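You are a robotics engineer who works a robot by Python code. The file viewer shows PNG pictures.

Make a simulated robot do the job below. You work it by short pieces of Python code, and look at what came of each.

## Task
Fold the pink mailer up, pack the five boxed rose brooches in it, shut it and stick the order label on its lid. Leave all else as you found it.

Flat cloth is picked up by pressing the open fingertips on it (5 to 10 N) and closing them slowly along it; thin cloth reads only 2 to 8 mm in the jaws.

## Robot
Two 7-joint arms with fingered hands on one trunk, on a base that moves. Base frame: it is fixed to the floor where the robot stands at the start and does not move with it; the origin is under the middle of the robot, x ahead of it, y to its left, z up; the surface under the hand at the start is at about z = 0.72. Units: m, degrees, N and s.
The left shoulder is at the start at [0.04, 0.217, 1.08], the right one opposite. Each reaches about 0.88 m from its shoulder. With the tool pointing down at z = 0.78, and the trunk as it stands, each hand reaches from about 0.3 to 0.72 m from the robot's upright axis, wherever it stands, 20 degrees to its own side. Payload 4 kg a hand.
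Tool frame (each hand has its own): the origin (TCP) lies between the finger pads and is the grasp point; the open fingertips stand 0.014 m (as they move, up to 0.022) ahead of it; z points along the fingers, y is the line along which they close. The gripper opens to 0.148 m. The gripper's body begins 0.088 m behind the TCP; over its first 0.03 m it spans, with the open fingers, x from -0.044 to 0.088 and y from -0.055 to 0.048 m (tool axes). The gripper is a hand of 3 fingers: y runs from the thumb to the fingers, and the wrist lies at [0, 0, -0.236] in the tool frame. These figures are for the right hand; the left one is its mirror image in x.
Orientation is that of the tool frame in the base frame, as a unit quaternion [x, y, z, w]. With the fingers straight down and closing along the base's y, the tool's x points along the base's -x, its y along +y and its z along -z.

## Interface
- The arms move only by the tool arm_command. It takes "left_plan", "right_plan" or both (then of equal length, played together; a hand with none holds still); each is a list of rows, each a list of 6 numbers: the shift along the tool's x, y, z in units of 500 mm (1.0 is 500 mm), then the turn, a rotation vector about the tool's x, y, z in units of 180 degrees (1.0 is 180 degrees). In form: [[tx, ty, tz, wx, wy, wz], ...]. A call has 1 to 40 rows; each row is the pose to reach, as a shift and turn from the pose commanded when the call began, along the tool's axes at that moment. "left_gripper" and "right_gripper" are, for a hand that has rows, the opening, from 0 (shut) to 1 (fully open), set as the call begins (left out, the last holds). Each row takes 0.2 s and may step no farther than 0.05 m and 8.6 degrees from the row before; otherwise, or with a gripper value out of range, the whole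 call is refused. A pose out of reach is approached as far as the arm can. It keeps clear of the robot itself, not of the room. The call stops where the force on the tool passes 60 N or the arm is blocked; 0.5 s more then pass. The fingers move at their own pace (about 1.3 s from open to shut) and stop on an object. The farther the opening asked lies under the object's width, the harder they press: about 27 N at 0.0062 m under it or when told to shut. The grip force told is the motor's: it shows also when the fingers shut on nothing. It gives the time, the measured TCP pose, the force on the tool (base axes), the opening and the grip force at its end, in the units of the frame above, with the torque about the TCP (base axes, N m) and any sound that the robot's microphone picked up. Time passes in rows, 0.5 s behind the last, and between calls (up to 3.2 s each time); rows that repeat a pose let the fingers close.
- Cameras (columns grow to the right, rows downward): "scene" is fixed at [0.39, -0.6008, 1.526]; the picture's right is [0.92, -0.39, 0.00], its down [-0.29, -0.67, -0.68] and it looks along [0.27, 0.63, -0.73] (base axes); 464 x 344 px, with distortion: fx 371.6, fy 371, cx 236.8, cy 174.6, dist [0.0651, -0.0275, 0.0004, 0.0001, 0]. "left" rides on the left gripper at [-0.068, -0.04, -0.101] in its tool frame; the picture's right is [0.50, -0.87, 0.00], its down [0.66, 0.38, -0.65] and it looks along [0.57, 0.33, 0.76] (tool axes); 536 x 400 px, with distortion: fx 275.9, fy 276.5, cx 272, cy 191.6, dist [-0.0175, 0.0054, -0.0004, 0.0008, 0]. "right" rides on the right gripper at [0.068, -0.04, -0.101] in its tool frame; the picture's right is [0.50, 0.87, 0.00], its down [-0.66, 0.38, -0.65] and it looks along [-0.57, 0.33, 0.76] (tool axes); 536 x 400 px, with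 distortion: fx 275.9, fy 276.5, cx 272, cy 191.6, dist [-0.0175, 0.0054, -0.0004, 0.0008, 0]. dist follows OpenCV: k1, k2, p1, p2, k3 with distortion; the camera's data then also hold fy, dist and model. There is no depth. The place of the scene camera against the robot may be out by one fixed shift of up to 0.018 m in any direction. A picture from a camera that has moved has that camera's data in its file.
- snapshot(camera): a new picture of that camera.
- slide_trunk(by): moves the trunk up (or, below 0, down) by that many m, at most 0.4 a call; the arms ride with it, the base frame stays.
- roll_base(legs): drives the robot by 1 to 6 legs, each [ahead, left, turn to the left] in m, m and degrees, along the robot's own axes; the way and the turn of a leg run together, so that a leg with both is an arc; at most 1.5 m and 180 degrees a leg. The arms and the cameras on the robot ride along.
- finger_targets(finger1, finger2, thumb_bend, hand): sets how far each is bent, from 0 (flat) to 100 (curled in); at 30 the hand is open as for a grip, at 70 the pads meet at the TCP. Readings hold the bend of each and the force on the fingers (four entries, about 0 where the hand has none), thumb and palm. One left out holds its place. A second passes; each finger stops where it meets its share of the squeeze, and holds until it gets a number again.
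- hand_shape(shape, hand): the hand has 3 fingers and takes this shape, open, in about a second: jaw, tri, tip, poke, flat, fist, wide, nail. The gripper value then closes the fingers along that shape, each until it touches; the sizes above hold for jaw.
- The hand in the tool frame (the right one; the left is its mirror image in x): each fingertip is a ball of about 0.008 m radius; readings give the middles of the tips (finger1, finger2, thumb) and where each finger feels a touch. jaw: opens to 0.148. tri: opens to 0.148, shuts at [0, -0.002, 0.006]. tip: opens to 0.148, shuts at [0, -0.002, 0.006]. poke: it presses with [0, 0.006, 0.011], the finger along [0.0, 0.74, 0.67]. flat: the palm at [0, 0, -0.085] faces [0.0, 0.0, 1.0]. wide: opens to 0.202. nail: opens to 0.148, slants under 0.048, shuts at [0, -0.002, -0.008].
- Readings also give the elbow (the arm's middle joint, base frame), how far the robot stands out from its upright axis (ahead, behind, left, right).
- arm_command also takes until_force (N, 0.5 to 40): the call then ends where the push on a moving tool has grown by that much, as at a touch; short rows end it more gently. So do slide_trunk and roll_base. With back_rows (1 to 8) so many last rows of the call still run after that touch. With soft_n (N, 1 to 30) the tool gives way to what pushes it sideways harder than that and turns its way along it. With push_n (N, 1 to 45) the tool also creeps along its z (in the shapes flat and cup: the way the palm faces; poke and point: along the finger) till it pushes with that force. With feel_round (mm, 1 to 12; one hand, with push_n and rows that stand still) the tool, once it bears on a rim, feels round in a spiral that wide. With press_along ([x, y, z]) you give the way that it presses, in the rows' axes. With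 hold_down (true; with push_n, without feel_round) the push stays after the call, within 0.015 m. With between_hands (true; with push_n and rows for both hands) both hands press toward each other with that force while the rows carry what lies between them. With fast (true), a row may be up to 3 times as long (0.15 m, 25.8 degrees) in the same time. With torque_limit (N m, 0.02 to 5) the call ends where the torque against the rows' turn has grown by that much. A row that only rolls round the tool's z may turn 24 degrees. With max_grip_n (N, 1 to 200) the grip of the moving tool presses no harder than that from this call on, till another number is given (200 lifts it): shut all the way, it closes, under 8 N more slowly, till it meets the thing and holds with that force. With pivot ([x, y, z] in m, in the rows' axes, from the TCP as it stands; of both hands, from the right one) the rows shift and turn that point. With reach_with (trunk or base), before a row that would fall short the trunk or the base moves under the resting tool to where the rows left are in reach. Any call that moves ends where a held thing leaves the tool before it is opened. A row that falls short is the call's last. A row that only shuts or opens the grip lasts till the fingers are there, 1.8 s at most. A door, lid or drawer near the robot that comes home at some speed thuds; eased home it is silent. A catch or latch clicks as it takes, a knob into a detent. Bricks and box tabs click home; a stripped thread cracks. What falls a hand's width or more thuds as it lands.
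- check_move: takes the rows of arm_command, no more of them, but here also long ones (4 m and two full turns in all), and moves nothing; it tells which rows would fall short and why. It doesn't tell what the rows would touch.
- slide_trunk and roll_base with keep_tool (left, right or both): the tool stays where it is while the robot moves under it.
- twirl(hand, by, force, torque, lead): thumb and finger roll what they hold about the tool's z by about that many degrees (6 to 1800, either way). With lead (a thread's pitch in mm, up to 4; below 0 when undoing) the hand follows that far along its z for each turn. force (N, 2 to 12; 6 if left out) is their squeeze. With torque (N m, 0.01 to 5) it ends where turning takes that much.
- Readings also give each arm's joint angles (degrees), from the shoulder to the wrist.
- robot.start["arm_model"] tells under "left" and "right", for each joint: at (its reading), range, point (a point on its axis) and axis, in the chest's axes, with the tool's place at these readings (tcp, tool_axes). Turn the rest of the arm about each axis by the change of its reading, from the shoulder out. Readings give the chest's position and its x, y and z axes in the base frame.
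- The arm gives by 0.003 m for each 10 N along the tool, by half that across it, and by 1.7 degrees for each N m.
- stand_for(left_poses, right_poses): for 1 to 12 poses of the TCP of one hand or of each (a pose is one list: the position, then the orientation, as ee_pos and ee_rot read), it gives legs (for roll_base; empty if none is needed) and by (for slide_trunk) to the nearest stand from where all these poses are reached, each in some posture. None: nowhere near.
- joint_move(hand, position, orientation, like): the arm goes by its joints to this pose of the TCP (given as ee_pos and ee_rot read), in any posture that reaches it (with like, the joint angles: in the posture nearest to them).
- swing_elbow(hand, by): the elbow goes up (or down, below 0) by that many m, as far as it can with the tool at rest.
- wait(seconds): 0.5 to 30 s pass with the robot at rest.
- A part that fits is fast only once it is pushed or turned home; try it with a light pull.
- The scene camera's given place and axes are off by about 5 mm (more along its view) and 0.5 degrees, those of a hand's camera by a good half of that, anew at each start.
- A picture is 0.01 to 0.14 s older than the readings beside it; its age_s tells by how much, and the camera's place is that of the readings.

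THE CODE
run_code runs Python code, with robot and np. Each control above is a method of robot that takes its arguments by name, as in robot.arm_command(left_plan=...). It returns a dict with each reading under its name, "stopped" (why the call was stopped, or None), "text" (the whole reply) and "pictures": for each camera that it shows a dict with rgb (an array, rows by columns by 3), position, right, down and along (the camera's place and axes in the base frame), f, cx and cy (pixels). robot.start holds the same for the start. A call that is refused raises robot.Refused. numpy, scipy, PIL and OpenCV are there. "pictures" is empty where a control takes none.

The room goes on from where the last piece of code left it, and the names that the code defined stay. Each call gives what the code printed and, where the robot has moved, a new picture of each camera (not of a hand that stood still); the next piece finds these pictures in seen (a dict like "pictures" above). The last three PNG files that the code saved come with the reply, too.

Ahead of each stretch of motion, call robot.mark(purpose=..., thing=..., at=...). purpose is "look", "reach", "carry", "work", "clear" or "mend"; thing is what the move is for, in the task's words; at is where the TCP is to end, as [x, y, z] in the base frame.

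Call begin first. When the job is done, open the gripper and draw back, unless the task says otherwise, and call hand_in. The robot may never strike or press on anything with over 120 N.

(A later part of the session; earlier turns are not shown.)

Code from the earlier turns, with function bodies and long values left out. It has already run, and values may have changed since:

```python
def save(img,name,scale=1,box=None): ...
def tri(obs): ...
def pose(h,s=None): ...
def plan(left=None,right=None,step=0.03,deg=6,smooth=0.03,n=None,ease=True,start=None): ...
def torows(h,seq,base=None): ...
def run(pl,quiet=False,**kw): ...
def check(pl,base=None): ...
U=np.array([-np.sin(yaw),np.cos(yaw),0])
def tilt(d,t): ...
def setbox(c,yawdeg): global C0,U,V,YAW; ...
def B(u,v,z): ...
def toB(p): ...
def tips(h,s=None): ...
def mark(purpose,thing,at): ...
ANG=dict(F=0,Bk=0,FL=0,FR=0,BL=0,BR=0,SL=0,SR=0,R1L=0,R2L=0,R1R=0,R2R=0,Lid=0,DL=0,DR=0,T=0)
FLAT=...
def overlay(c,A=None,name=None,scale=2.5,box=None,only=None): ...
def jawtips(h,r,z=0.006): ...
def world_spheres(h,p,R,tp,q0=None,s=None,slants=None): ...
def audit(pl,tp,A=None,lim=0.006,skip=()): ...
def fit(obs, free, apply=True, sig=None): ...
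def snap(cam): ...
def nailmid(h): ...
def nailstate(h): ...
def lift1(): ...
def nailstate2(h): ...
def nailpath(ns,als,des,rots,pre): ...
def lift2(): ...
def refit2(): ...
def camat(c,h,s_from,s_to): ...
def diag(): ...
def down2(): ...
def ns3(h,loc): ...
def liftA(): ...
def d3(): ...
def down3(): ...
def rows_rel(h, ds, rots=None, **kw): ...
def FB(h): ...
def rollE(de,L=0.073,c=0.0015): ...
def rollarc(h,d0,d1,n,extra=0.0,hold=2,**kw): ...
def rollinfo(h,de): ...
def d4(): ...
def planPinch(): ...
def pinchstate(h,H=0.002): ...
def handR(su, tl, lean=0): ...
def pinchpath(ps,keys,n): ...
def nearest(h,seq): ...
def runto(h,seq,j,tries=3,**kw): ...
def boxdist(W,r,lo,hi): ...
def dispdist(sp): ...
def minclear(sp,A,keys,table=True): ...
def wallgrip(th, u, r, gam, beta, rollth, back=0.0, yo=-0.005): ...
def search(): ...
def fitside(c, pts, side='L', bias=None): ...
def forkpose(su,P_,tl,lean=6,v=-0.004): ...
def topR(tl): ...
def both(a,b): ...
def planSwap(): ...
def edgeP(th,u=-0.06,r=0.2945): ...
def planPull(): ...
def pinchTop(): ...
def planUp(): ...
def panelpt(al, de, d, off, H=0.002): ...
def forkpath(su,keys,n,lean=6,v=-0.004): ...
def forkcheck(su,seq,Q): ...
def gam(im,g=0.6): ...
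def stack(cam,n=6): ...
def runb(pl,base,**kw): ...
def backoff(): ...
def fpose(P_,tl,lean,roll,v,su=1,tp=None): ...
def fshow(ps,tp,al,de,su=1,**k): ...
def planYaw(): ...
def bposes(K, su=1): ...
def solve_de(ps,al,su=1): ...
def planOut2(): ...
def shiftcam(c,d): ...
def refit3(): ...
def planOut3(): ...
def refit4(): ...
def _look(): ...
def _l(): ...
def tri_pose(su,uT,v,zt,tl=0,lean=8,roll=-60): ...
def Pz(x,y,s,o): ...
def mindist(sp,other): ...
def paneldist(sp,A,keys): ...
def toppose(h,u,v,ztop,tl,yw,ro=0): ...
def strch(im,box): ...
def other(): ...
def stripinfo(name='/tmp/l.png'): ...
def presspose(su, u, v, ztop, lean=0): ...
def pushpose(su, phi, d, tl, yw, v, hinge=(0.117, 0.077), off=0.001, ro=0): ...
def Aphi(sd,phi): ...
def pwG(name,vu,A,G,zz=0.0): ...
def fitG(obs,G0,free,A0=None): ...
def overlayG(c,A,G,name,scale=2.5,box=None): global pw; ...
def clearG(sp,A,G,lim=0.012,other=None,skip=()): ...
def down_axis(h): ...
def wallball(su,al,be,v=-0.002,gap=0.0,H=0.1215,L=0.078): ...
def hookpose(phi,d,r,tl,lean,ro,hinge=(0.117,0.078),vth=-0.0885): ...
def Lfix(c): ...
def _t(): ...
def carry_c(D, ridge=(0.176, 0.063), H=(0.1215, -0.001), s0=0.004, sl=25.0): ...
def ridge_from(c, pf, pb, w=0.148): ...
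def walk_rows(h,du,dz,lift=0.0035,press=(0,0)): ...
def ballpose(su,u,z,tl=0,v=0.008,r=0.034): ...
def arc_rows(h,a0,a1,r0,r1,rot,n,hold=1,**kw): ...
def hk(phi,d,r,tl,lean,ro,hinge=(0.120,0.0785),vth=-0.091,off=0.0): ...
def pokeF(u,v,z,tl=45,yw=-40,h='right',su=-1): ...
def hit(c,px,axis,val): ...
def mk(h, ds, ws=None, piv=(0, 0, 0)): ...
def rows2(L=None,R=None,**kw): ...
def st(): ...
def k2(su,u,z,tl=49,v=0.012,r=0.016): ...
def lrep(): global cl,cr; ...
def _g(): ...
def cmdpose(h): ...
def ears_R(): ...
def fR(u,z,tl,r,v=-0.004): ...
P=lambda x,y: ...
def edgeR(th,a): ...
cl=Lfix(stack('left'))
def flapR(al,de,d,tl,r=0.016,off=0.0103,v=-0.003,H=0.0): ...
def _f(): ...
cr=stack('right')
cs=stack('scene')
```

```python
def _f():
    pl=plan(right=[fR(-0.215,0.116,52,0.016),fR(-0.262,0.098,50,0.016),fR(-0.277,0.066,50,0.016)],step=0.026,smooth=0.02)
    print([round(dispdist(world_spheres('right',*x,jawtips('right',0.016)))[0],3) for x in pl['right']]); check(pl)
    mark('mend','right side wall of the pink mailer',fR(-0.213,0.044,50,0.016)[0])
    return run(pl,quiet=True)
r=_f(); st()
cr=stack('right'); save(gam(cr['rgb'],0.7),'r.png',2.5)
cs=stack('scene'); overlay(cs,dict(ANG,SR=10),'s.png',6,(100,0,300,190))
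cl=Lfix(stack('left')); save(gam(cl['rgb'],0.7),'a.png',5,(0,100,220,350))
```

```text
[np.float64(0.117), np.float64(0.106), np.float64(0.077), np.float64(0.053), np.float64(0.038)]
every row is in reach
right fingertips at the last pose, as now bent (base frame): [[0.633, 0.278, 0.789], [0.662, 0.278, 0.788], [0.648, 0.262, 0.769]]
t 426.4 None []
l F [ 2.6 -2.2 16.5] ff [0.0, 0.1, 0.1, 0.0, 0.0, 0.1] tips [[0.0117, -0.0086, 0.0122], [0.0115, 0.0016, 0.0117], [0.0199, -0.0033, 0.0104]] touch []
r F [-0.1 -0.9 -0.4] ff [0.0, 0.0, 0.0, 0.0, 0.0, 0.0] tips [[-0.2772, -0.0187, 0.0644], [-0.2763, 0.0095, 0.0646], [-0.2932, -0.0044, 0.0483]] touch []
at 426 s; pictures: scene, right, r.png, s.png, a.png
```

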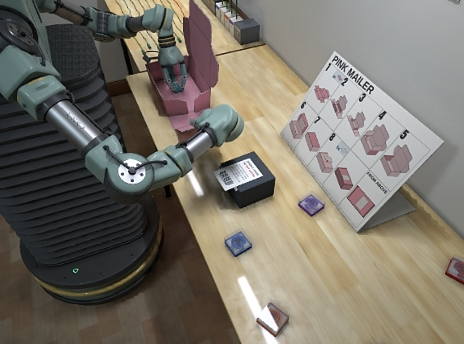

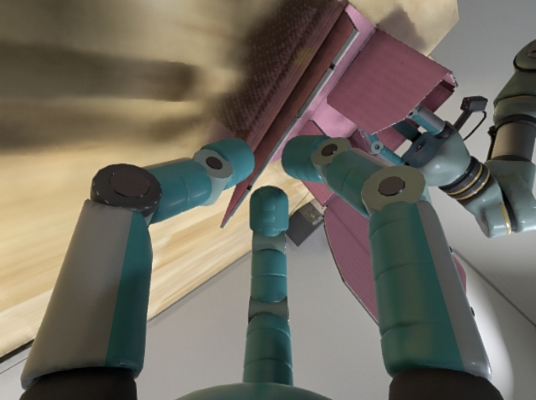

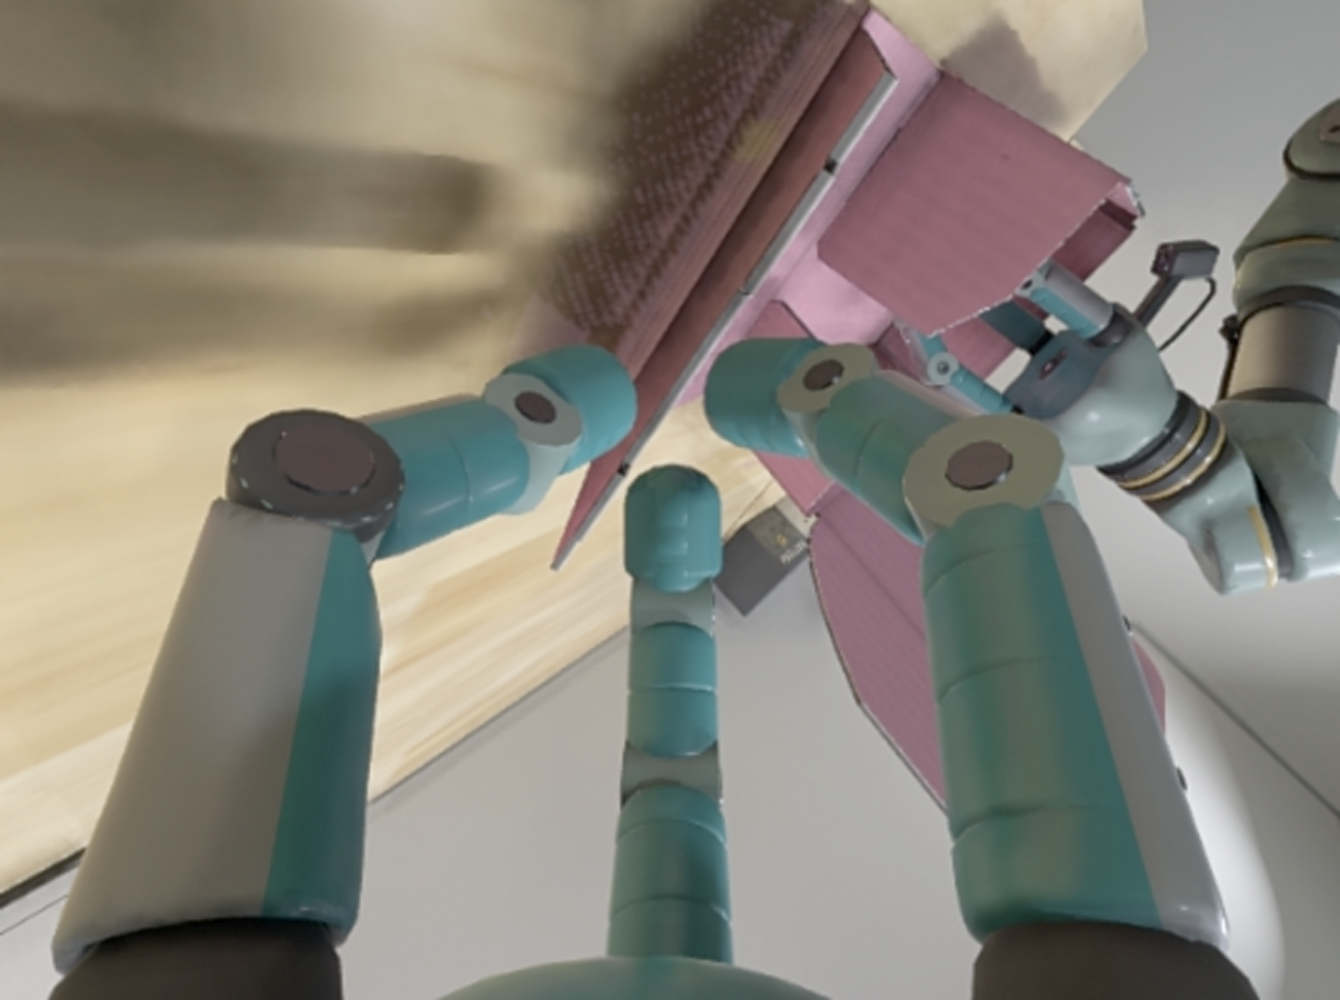

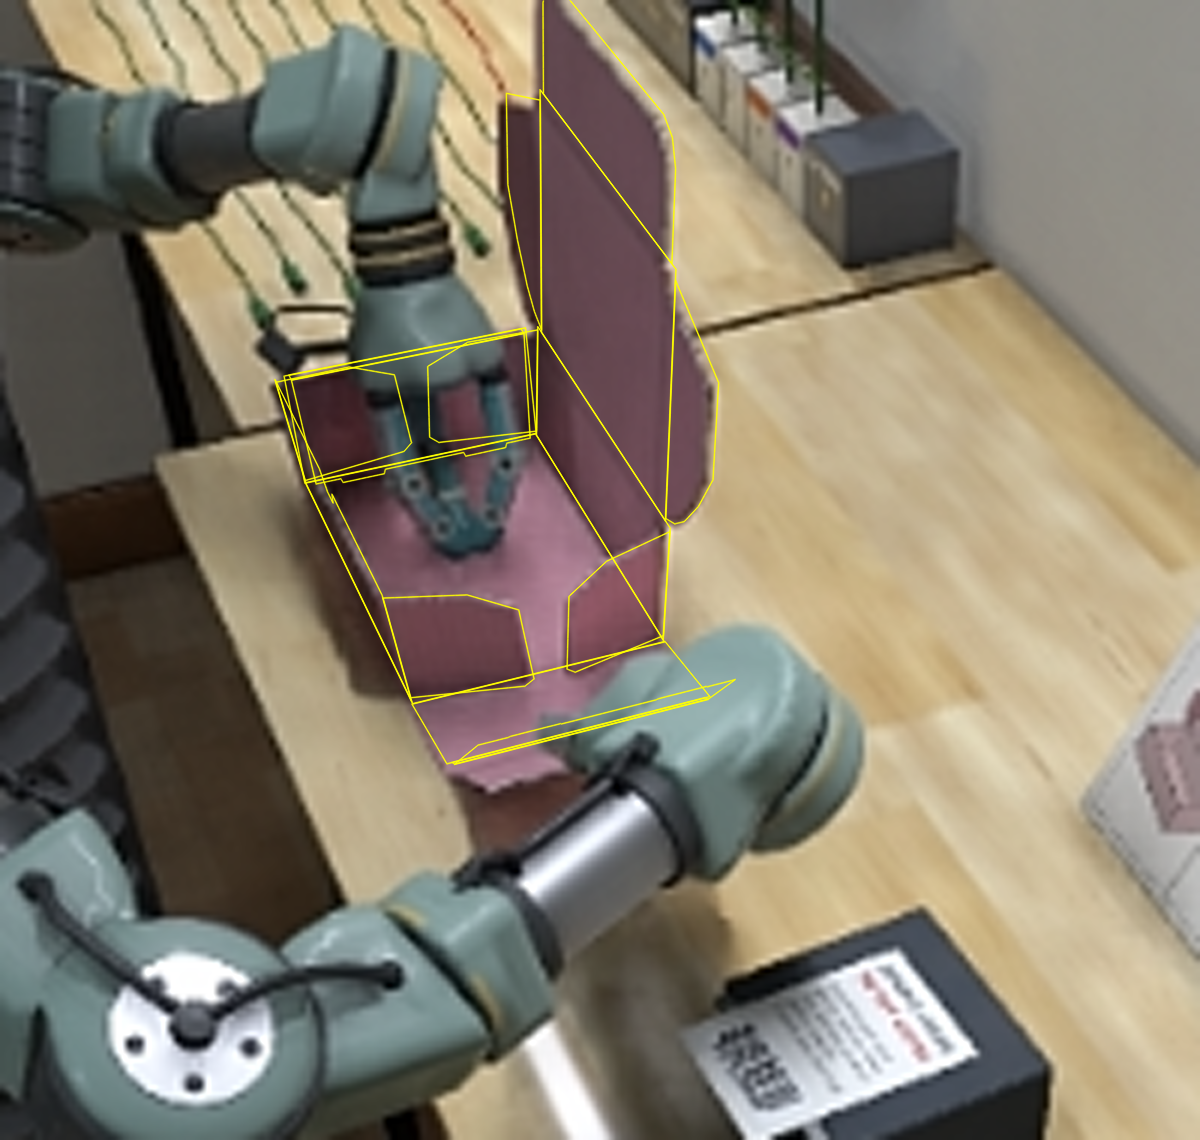

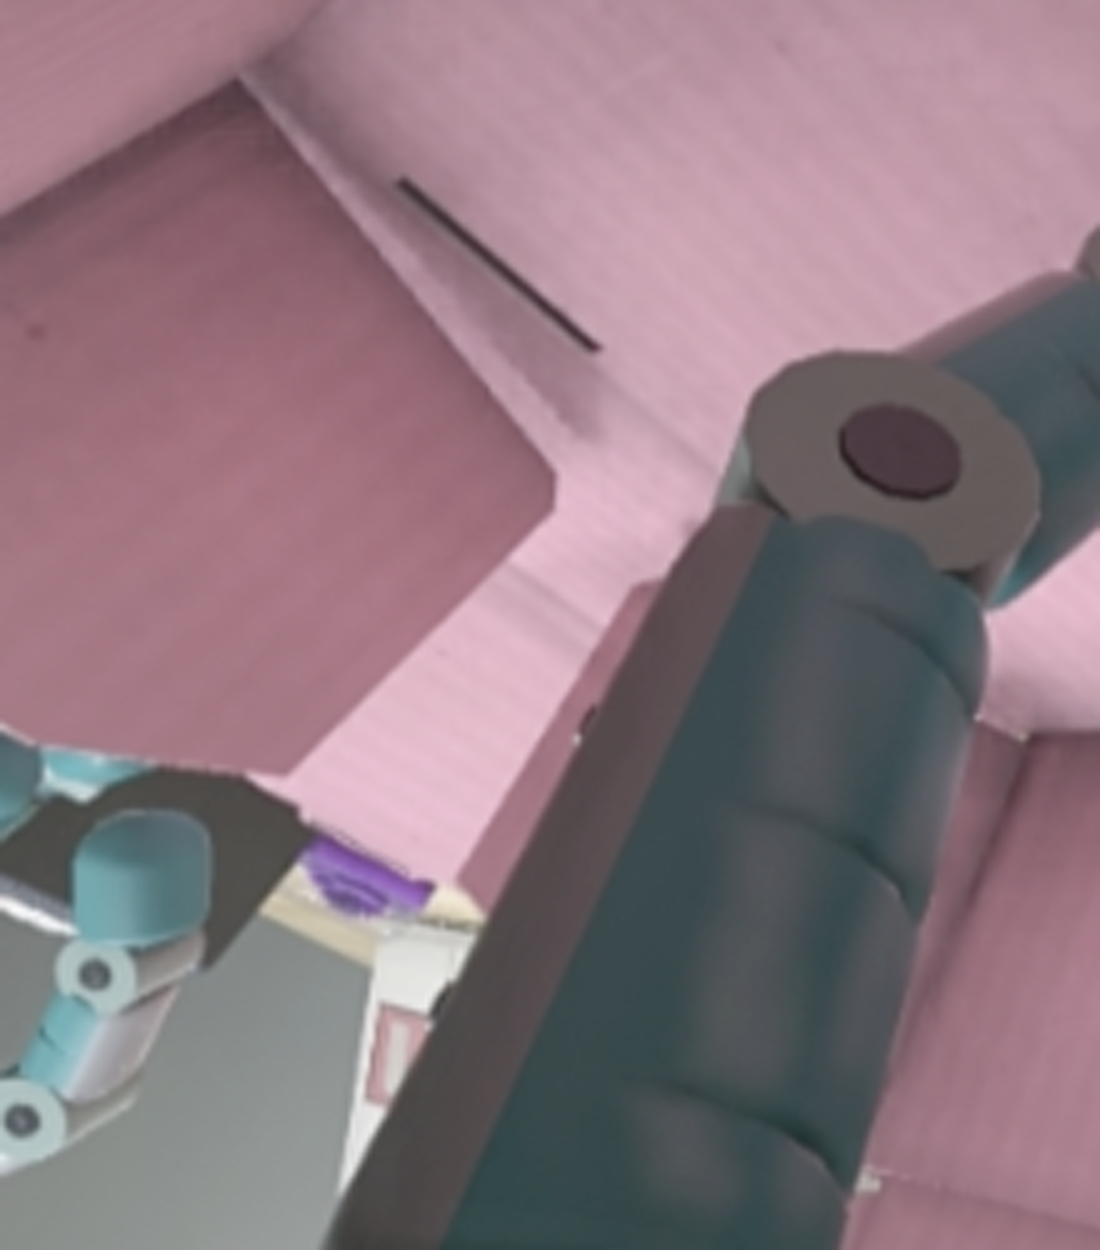

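```python
def _f():
    zz=-0.0018
    obs=[(cr,P(889,72),'R2R',(-0.071,-0.275),zz),(cr,P(553,567),'R2R',(0.071,-0.275),zz),(cr,P(868,8),'SR',(-0.077,-0.1955),0),(cr,P(940,70),'SR',(-0.077,-0.1205),0),
         (cs,Pz(491,790,6,(100,0)),'R2R',(-0.071,-0.275),0)]
    fit(obs,['SR','R2R','x','y'],apply=False); fit(obs,['SR','R2R','x','y','yaw'],apply=False)
    print(toB(tri([(cr,P(892,75)),(cs,Pz(491,790,6,(100,0)))])[0]))
    for px in ((889,72),(553,567)): print(hit(cr,P(*px),0,-0.263))
    print(hit(cr,P(940,70),2,0.0))
ANG.update(SR=8,R1R=10,R2R=12); _f()
```

```text
fit [0.6508 0.5543] 0.6 {'SR': 2.2, 'R2R': 22.8} res [ 0.2 -0.1 -0.  -0.8 -0.2  0.7 -1.6 -1.3 -0.  -0.6]
fit [0.6508 0.5543] 0.6 {'SR': 2.2, 'R2R': 22.8} res [ 0.2 -0.1 -0.  -0.8 -0.2  0.7 -1.6 -1.3 -0.  -0.6]
[-0.2626 -0.0694  0.0456]
[-0.263  -0.0691  0.0452]
[-0.263   0.072   0.0456]
[-0.1145 -0.0752  0.    ]
at 426 s; pictures: none, as the robot has not moved
```

```python
setbox((0.650,0.555),0.6); ANG.update(SR=2,R1R=15,R2R=18)
def _f():
    a=plan(right=[fR(-0.275,0.040,50,0.016),fR(-0.258,0.0325,50,0.016),flapR(9,63,0.021,50)],step=0.016,smooth=0.01)['right']
    K=[(13,67,0.021,50),(19,68,0.021,50),(26,68,0.021,50),(33,67,0.021,50),(40,66,0.021,50),(40,66,0.021,50)]
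    seq=a+[flapR(*k) for k in K]
    print([toB(p+R.apply([0,0.008,0.006])).round(3).tolist() for p,R in seq])
    print([round(dispdist(world_spheres('right',*x,jawtips('right',0.016)))[0],3) for x in seq])
    audit({'right':seq},{},ANG,0.006,skip=('R2R','R1R','SR')); check({'right':seq})
    return {'right':seq}
PP=_f()
```

```text
[[-0.277, -0.005, 0.055], [-0.273, -0.004, 0.042], [-0.258, -0.004, 0.033], [-0.239, -0.004, 0.032], [-0.225, -0.003, 0.032], [-0.215, -0.003, 0.032], [-0.211, -0.003, 0.039], [-0.206, -0.003, 0.049], [-0.2, -0.003, 0.059], [-0.192, -0.003, 0.068], [-0.184, -0.003, 0.076], [-0.184, -0.003, 0.076]]
[np.float64(0.036), np.float64(0.036), np.float64(0.03), np.float64(0.033), np.float64(0.037), np.float64(0.041), np.float64(0.049), np.float64(0.06), np.float64(0.072), np.float64(0.083), np.float64(0.094), np.float64(0.094)]
audit 12 rows:
every row is in reach
right fingertips at the last pose, as now bent (base frame): [[0.636, 0.372, 0.799], [0.664, 0.372, 0.799], [0.65, 0.356, 0.781]]
at 426 s; pictures: scene
```

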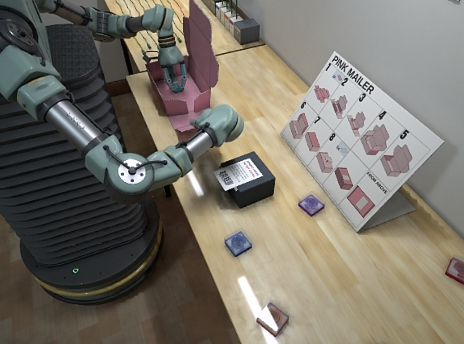

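```python
import inspect
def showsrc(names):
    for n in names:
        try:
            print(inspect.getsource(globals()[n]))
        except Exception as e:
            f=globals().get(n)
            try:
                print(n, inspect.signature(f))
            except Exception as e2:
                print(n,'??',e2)
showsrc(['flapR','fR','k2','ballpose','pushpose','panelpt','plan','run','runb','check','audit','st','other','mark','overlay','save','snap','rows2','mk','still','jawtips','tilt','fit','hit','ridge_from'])
print(ANG)
print(PP if not isinstance(PP,dict) else {k:(np.round(v,3) if hasattr(v,'shape') else v) for k,v in PP.items()})
```

```text
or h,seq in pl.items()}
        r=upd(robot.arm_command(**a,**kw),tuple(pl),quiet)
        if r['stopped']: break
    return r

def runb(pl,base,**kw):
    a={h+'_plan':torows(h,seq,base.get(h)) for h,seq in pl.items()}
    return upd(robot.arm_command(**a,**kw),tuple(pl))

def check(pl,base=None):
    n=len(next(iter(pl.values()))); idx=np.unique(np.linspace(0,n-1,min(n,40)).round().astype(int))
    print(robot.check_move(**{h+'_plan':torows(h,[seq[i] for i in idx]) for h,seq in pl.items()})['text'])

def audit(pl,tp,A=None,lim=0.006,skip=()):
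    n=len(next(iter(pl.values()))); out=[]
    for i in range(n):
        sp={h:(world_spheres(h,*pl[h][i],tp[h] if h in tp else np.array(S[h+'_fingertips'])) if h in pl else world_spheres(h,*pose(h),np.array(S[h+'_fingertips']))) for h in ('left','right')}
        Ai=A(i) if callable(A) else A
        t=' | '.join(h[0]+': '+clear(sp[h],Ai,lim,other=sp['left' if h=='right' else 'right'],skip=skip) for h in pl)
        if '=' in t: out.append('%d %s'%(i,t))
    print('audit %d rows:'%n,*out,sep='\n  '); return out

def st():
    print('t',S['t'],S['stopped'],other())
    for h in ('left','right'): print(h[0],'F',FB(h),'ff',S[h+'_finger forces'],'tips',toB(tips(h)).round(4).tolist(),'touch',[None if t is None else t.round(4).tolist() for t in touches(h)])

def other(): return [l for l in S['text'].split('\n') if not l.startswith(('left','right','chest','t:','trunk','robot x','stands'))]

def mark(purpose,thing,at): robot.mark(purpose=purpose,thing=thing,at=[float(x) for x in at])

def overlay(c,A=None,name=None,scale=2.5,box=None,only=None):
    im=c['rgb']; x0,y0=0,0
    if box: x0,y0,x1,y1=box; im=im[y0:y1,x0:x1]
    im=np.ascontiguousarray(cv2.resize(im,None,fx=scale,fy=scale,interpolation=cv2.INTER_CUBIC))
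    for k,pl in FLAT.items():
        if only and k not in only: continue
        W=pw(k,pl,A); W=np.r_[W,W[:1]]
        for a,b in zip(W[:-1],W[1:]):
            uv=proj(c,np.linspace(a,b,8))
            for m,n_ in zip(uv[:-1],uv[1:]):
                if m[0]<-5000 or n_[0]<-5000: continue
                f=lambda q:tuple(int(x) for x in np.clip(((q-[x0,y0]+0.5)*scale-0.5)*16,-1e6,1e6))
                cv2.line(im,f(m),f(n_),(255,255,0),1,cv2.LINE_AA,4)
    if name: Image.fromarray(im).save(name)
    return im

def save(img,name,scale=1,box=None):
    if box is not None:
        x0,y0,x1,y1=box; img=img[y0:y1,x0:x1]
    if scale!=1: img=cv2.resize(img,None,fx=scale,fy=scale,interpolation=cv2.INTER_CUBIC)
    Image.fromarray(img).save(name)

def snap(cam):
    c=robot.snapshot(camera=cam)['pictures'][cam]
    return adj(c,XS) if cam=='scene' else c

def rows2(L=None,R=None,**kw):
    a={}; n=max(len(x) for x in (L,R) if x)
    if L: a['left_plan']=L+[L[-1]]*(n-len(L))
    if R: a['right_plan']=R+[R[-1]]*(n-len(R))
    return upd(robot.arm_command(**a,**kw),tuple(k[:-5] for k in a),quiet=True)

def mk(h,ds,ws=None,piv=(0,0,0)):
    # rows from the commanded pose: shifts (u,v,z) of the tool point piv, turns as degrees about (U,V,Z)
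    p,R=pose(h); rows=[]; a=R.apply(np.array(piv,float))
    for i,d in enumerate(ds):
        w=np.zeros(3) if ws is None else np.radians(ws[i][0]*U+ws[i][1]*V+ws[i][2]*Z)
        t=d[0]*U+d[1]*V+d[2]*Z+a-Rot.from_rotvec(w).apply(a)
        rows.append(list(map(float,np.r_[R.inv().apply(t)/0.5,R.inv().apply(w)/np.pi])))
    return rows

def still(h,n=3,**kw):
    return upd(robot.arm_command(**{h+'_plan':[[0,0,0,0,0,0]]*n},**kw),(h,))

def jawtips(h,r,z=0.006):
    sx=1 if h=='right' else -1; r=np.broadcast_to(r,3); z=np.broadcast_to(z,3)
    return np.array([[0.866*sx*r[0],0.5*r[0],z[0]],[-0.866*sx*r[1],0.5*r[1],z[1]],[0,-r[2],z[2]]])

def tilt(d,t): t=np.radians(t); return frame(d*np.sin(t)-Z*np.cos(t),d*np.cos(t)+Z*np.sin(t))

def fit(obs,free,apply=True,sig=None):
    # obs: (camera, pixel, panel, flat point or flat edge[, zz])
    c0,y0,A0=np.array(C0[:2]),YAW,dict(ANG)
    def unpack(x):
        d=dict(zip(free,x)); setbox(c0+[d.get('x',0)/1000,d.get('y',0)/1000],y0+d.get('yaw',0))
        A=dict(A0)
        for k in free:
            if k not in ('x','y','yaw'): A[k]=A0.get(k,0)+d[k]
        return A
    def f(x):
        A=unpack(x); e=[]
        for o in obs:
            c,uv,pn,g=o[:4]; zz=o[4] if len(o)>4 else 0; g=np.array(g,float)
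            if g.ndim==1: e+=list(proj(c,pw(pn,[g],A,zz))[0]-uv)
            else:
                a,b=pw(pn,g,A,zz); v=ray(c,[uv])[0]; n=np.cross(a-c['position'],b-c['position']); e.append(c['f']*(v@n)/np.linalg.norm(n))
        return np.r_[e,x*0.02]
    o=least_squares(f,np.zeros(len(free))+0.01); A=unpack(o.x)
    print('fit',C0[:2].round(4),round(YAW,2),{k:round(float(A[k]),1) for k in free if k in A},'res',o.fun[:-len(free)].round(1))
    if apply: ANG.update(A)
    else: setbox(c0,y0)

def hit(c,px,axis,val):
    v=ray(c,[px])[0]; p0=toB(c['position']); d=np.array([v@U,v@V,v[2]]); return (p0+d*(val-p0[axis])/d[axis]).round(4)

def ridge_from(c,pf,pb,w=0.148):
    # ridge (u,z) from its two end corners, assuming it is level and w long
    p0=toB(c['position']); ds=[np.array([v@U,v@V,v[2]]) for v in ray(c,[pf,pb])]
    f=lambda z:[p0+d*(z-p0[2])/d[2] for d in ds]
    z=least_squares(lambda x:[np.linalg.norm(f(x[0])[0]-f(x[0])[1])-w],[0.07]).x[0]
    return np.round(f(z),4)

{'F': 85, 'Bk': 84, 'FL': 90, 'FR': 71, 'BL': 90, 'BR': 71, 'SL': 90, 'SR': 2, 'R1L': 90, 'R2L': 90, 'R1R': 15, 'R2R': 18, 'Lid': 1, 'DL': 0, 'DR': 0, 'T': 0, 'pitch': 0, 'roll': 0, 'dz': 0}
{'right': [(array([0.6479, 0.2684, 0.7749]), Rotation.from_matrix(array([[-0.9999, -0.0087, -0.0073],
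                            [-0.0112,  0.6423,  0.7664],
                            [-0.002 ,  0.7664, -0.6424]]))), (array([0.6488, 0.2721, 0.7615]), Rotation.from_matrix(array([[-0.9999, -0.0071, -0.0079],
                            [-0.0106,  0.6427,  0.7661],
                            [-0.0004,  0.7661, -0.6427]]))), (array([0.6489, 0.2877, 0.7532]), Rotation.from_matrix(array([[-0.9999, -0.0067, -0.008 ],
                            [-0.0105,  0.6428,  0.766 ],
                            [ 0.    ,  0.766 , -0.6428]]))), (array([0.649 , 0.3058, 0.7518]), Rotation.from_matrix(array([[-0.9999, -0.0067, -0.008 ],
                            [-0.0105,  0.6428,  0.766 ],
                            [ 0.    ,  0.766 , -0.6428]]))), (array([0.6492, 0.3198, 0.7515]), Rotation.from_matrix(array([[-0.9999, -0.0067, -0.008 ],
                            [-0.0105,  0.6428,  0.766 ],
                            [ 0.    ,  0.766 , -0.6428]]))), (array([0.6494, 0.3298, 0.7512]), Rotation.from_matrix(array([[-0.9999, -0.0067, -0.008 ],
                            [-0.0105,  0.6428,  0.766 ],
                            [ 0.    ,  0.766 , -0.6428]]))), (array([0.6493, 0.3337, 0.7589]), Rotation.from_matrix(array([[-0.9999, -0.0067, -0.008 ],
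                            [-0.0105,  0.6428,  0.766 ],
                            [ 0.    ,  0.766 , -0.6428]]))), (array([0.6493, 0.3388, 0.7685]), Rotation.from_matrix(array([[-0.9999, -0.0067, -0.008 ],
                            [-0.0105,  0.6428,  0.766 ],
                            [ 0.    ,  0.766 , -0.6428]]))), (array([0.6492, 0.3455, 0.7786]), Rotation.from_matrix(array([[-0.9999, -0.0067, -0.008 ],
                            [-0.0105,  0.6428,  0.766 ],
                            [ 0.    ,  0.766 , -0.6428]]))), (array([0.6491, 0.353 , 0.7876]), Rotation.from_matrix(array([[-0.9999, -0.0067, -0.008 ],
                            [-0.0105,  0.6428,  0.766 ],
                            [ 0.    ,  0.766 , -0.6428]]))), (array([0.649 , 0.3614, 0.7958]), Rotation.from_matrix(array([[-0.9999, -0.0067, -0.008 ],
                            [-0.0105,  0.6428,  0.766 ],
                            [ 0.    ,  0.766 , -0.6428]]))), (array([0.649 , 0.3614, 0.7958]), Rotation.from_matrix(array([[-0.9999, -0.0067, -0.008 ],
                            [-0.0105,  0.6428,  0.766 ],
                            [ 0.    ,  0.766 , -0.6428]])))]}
at 426 s; pictures: none, as the robot has not moved
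```

```python
cs=snap('scene'); cr=snap('right'); cl=snap('left')
save(cs['rgb'],'s.png',3); save(cr['rgb'],'r.png',2); save(cl['rgb'],'l.png',2); st()
```

```text
t 426.4 None []
l F [ 2.6 -2.2 16.5] ff [0.0, 0.1, 0.1, 0.0, 0.0, 0.1] tips [[0.0102, -0.0096, 0.0122], [0.01, 0.0006, 0.0117], [0.0184, -0.0043, 0.0104]] touch []
r F [-0.1 -0.9 -0.4] ff [0.0, 0.0, 0.0, 0.0, 0.0, 0.0] tips [[-0.2787, -0.0197, 0.0644], [-0.2778, 0.0085, 0.0646], [-0.2946, -0.0055, 0.0483]] touch []
at 426 s; pictures: s.png, r.png, l.png
```

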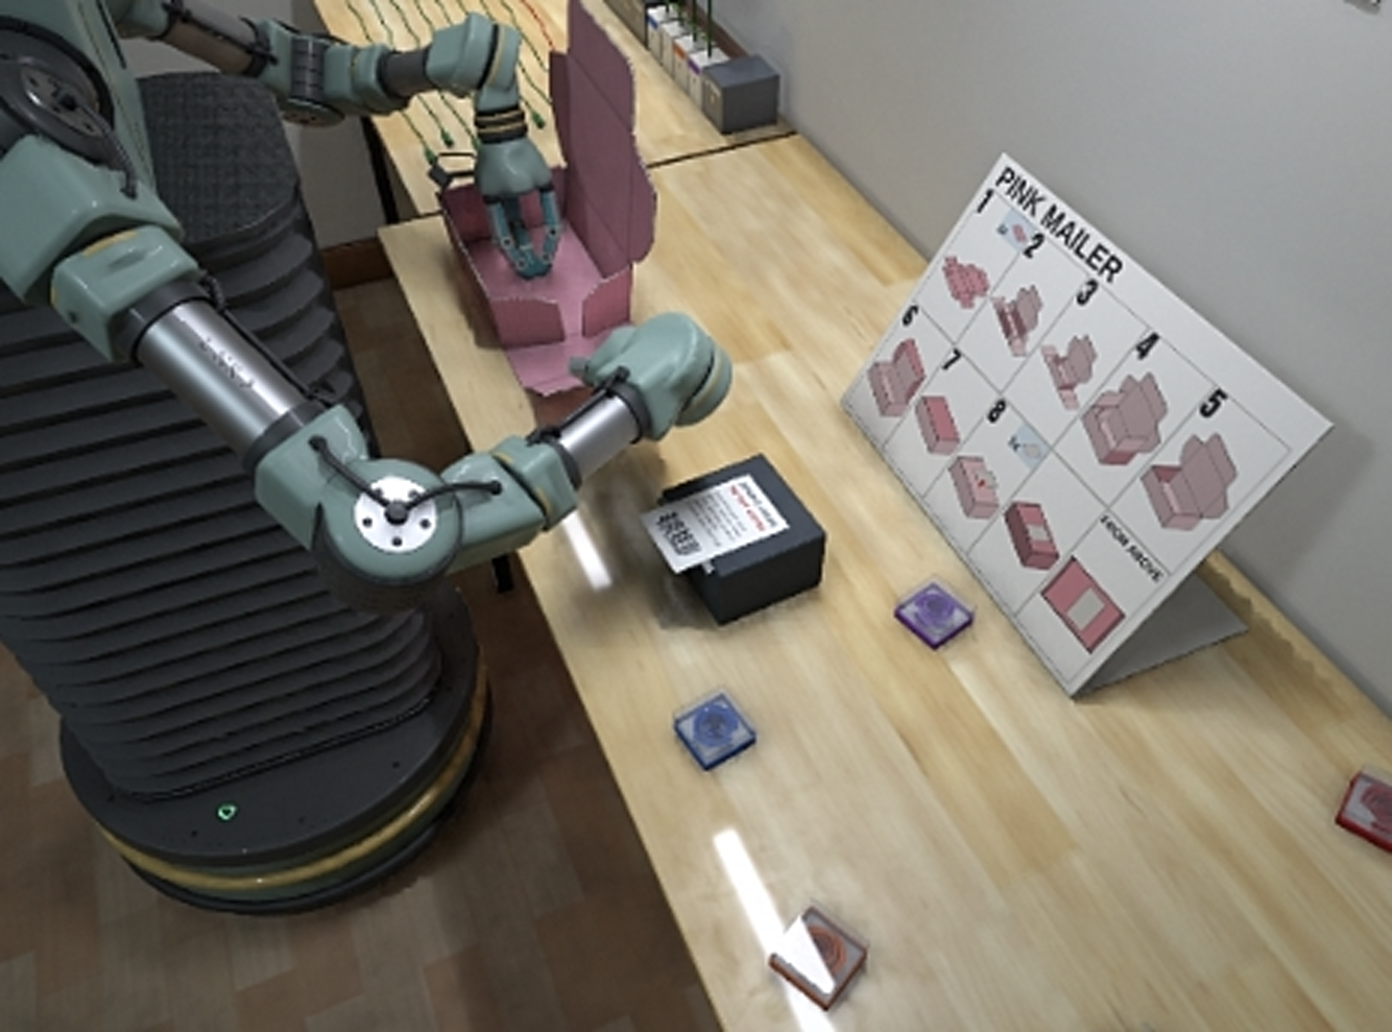

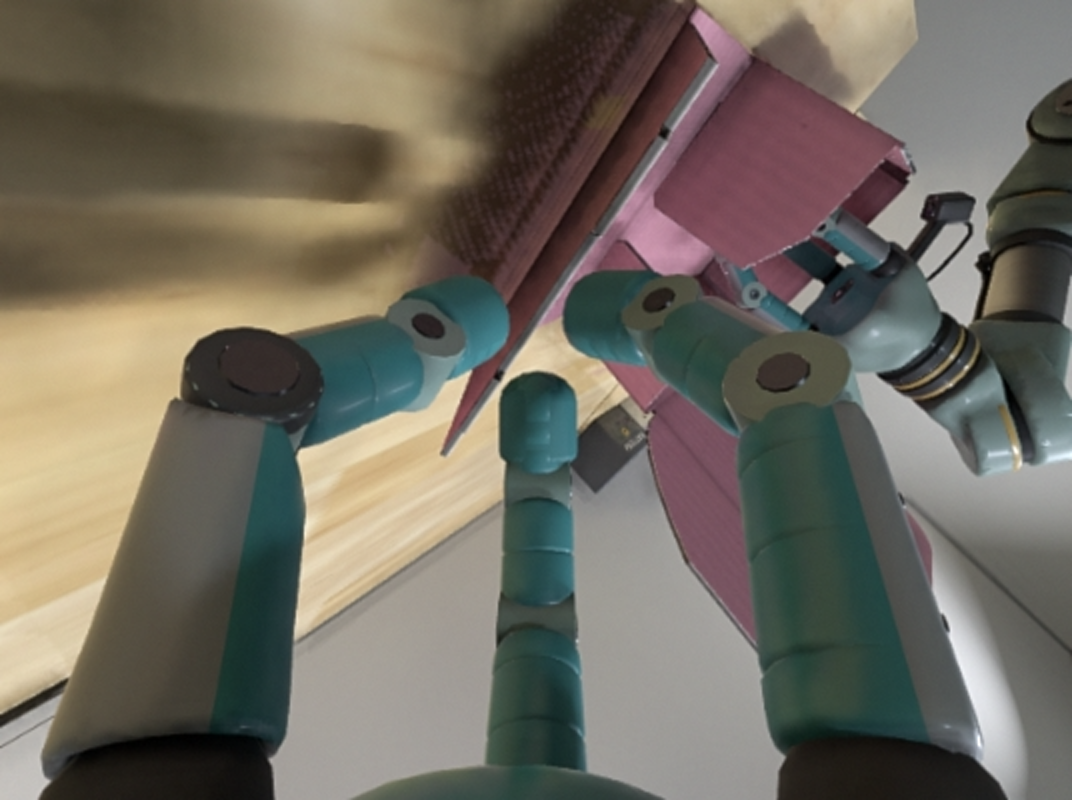

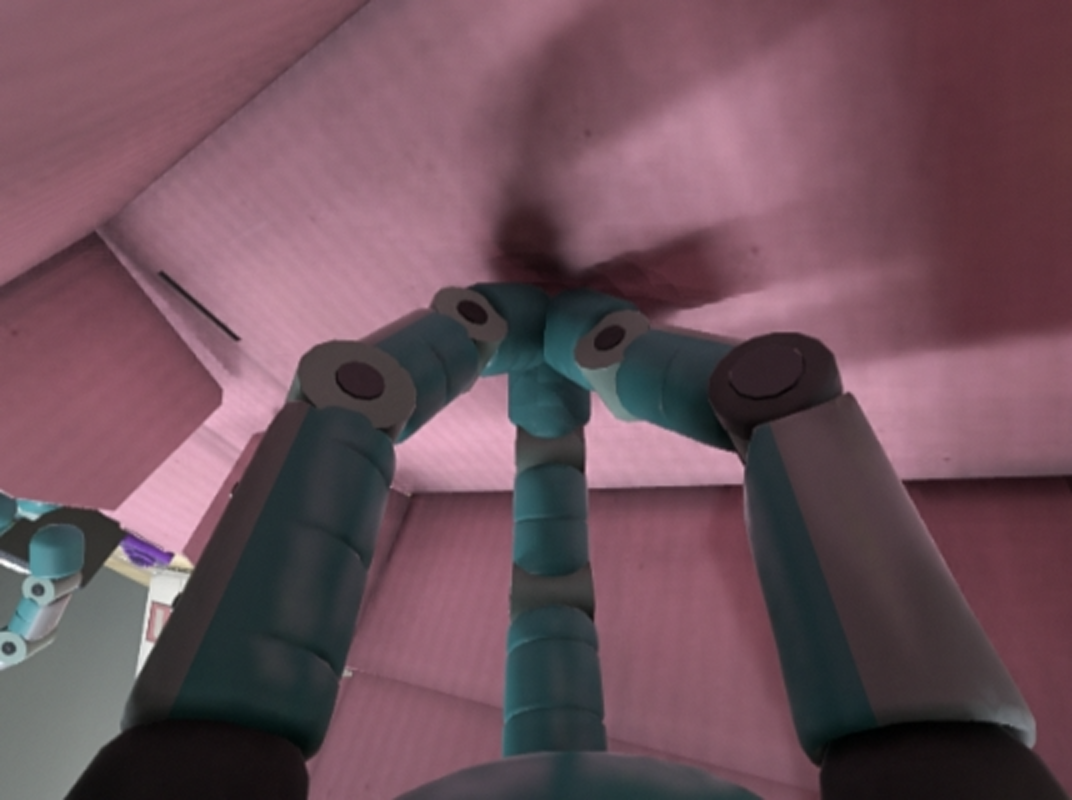

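```python
mark('work','mailer right side wall',PP['right'][-1][0])
run(PP,quiet=True); st()
```

```text
t 429.2 None []
l F [ 4.1 -3.1 17.3] ff [0.0, 0.1, 0.1, 0.0, 0.0, 0.1] tips [[0.0101, -0.0095, 0.0122], [0.0099, 0.0007, 0.0117], [0.0183, -0.0042, 0.0104]] touch []
r F [-2.8  0.4  0. ] ff [0.7, 1.2, 0.0, 0.0, 0.1, 0.0] tips [[-0.1831, -0.0167, 0.0787], [-0.1825, 0.0119, 0.0791], [-0.2002, -0.0018, 0.0606]] touch [[-0.173, -0.0127, 0.0754], [-0.1738, 0.0068, 0.0752], None]
at 429 s; pictures: scene, right
```

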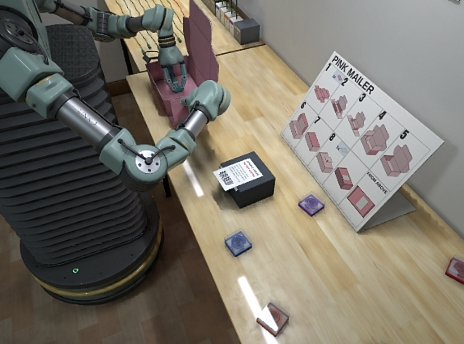

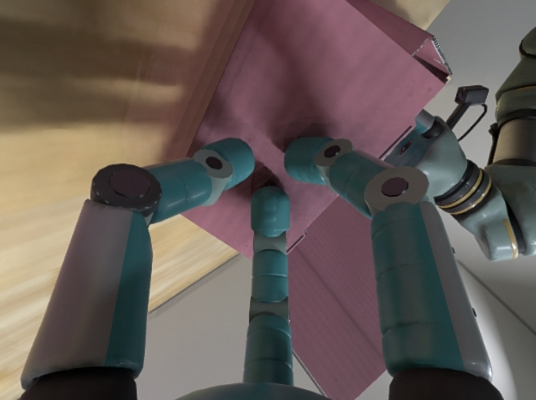

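```python
cs=snap('scene'); cr=snap('right'); cl=Lfix(snap('left'))
save(gam(cr['rgb'],0.7) if 'gam' in globals() else cr['rgb'],'r.png',2.5); save(cl['rgb'],'l.png',2); save(cs['rgb'],'s.png',6,(100,0,300,190))
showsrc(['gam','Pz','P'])
print(FLAT.keys())
```

```text
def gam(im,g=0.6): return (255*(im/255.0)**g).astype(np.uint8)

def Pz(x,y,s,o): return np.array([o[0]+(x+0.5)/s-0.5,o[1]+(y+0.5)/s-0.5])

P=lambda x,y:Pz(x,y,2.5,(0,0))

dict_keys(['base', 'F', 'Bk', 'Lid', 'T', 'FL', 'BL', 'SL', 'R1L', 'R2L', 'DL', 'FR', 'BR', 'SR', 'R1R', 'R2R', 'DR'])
at 429 s; pictures: r.png, l.png, s.png
```

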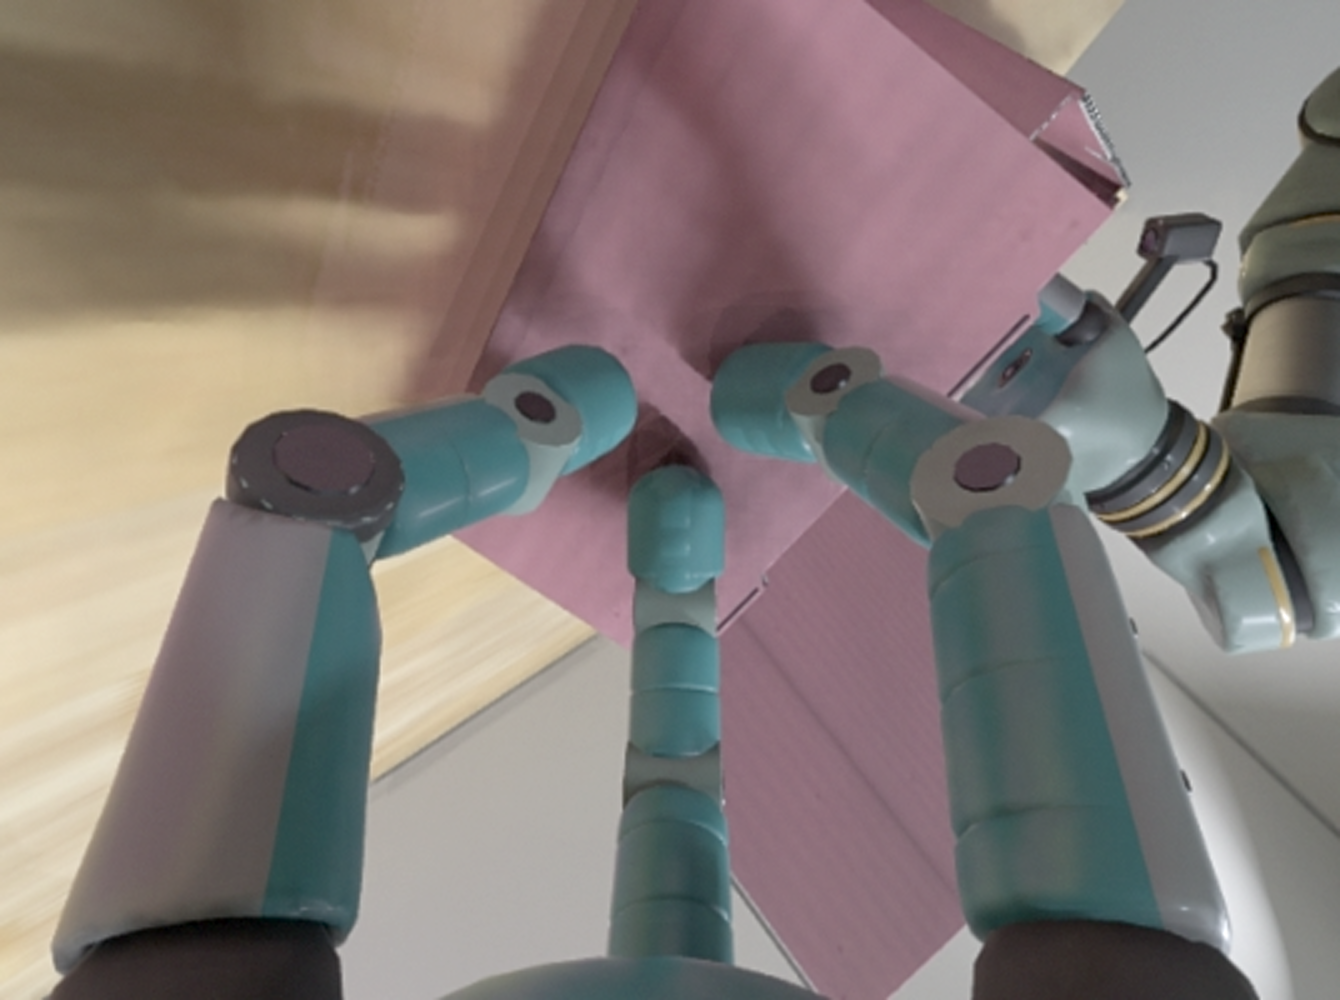

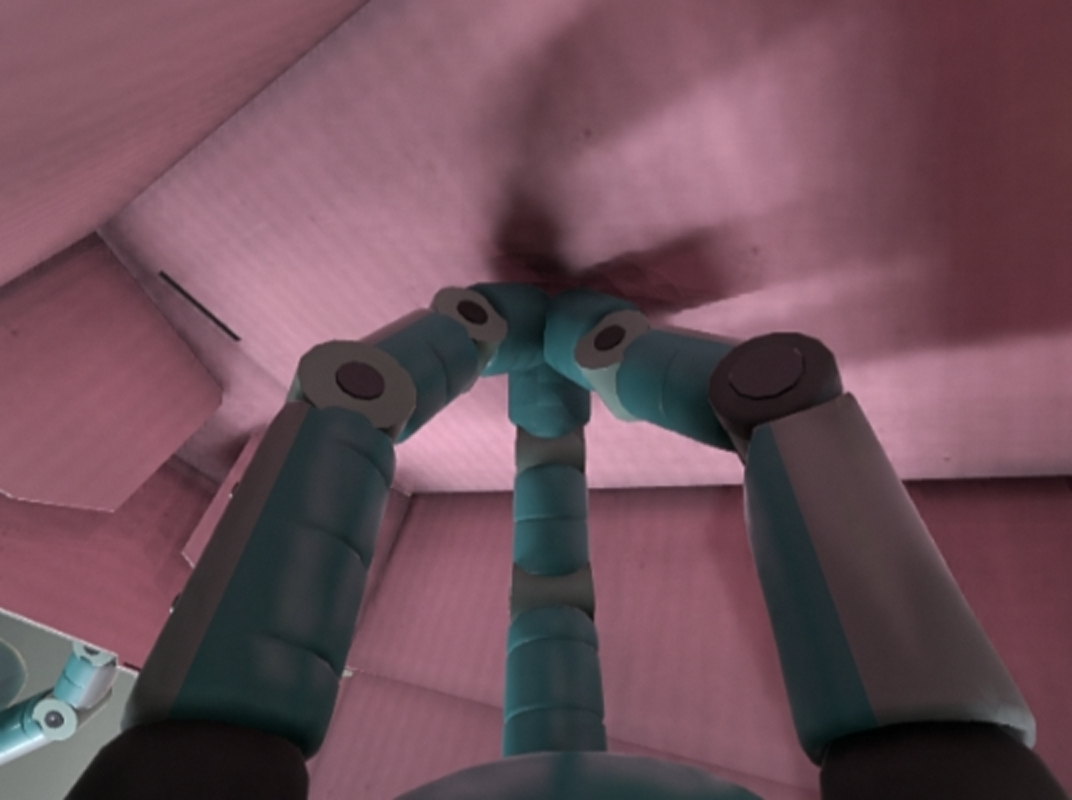

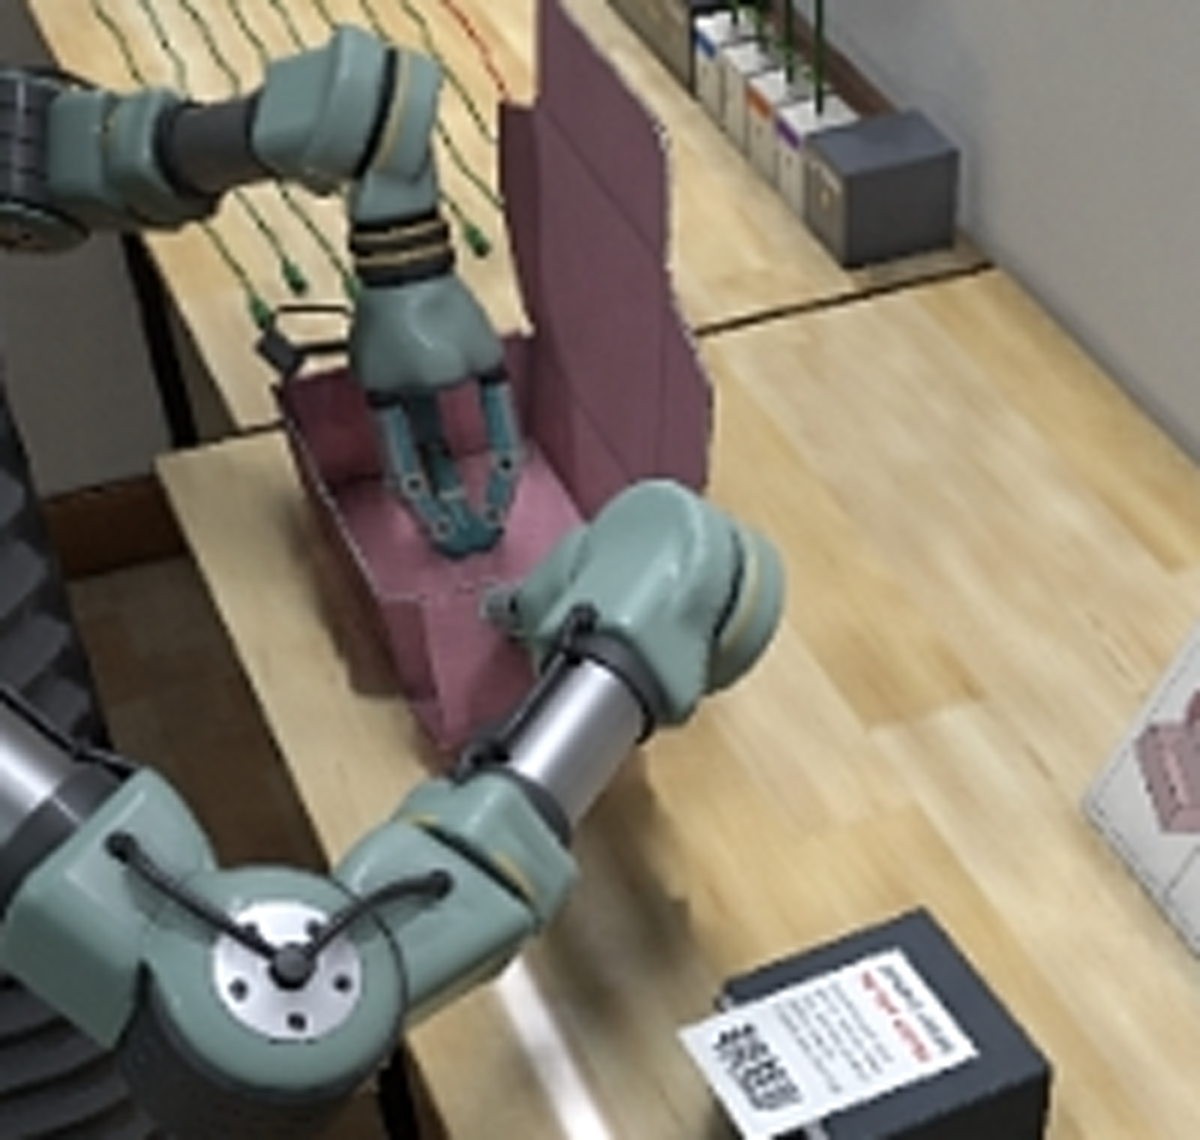

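```python
for k in ('SR','R1R','R2R','FR','BR','DR','T','Lid','F','Bk'): print(k,np.round(FLAT[k],4).tolist())
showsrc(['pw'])
A=dict(ANG); A.update(SR=30,R1R=36,R2R=36)
overlay(cr,A,'r.png',2.5,only=['SR','R1R','R2R','FR'])
overlay(cs,A,'s.png',6,(100,0,300,190),only=['SR','R1R','R2R','FR'])
```

```text
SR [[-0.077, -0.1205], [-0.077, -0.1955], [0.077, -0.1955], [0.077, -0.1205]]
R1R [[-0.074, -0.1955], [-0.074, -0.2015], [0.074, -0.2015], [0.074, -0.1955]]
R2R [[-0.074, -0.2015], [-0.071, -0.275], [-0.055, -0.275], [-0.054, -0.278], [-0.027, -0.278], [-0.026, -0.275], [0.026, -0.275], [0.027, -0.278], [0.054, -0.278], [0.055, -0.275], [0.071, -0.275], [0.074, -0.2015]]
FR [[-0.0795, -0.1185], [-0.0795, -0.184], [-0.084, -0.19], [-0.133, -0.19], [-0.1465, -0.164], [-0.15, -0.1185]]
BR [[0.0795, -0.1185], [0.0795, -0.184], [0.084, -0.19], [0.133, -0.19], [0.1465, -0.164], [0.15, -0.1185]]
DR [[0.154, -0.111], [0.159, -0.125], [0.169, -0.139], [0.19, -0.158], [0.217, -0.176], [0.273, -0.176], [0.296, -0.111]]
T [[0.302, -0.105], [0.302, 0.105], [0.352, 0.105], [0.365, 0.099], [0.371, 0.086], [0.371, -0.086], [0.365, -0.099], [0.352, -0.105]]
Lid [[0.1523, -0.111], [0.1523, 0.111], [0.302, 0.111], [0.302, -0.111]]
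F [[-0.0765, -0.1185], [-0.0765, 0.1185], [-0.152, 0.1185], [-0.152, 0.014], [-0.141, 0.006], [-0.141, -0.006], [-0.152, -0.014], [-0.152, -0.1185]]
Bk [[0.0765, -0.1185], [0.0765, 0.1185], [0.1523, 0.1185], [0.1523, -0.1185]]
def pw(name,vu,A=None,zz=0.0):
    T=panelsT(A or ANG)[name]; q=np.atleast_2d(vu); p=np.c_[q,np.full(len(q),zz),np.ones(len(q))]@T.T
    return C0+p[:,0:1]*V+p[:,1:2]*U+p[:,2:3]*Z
at 429 s; pictures: r.png, s.png
```

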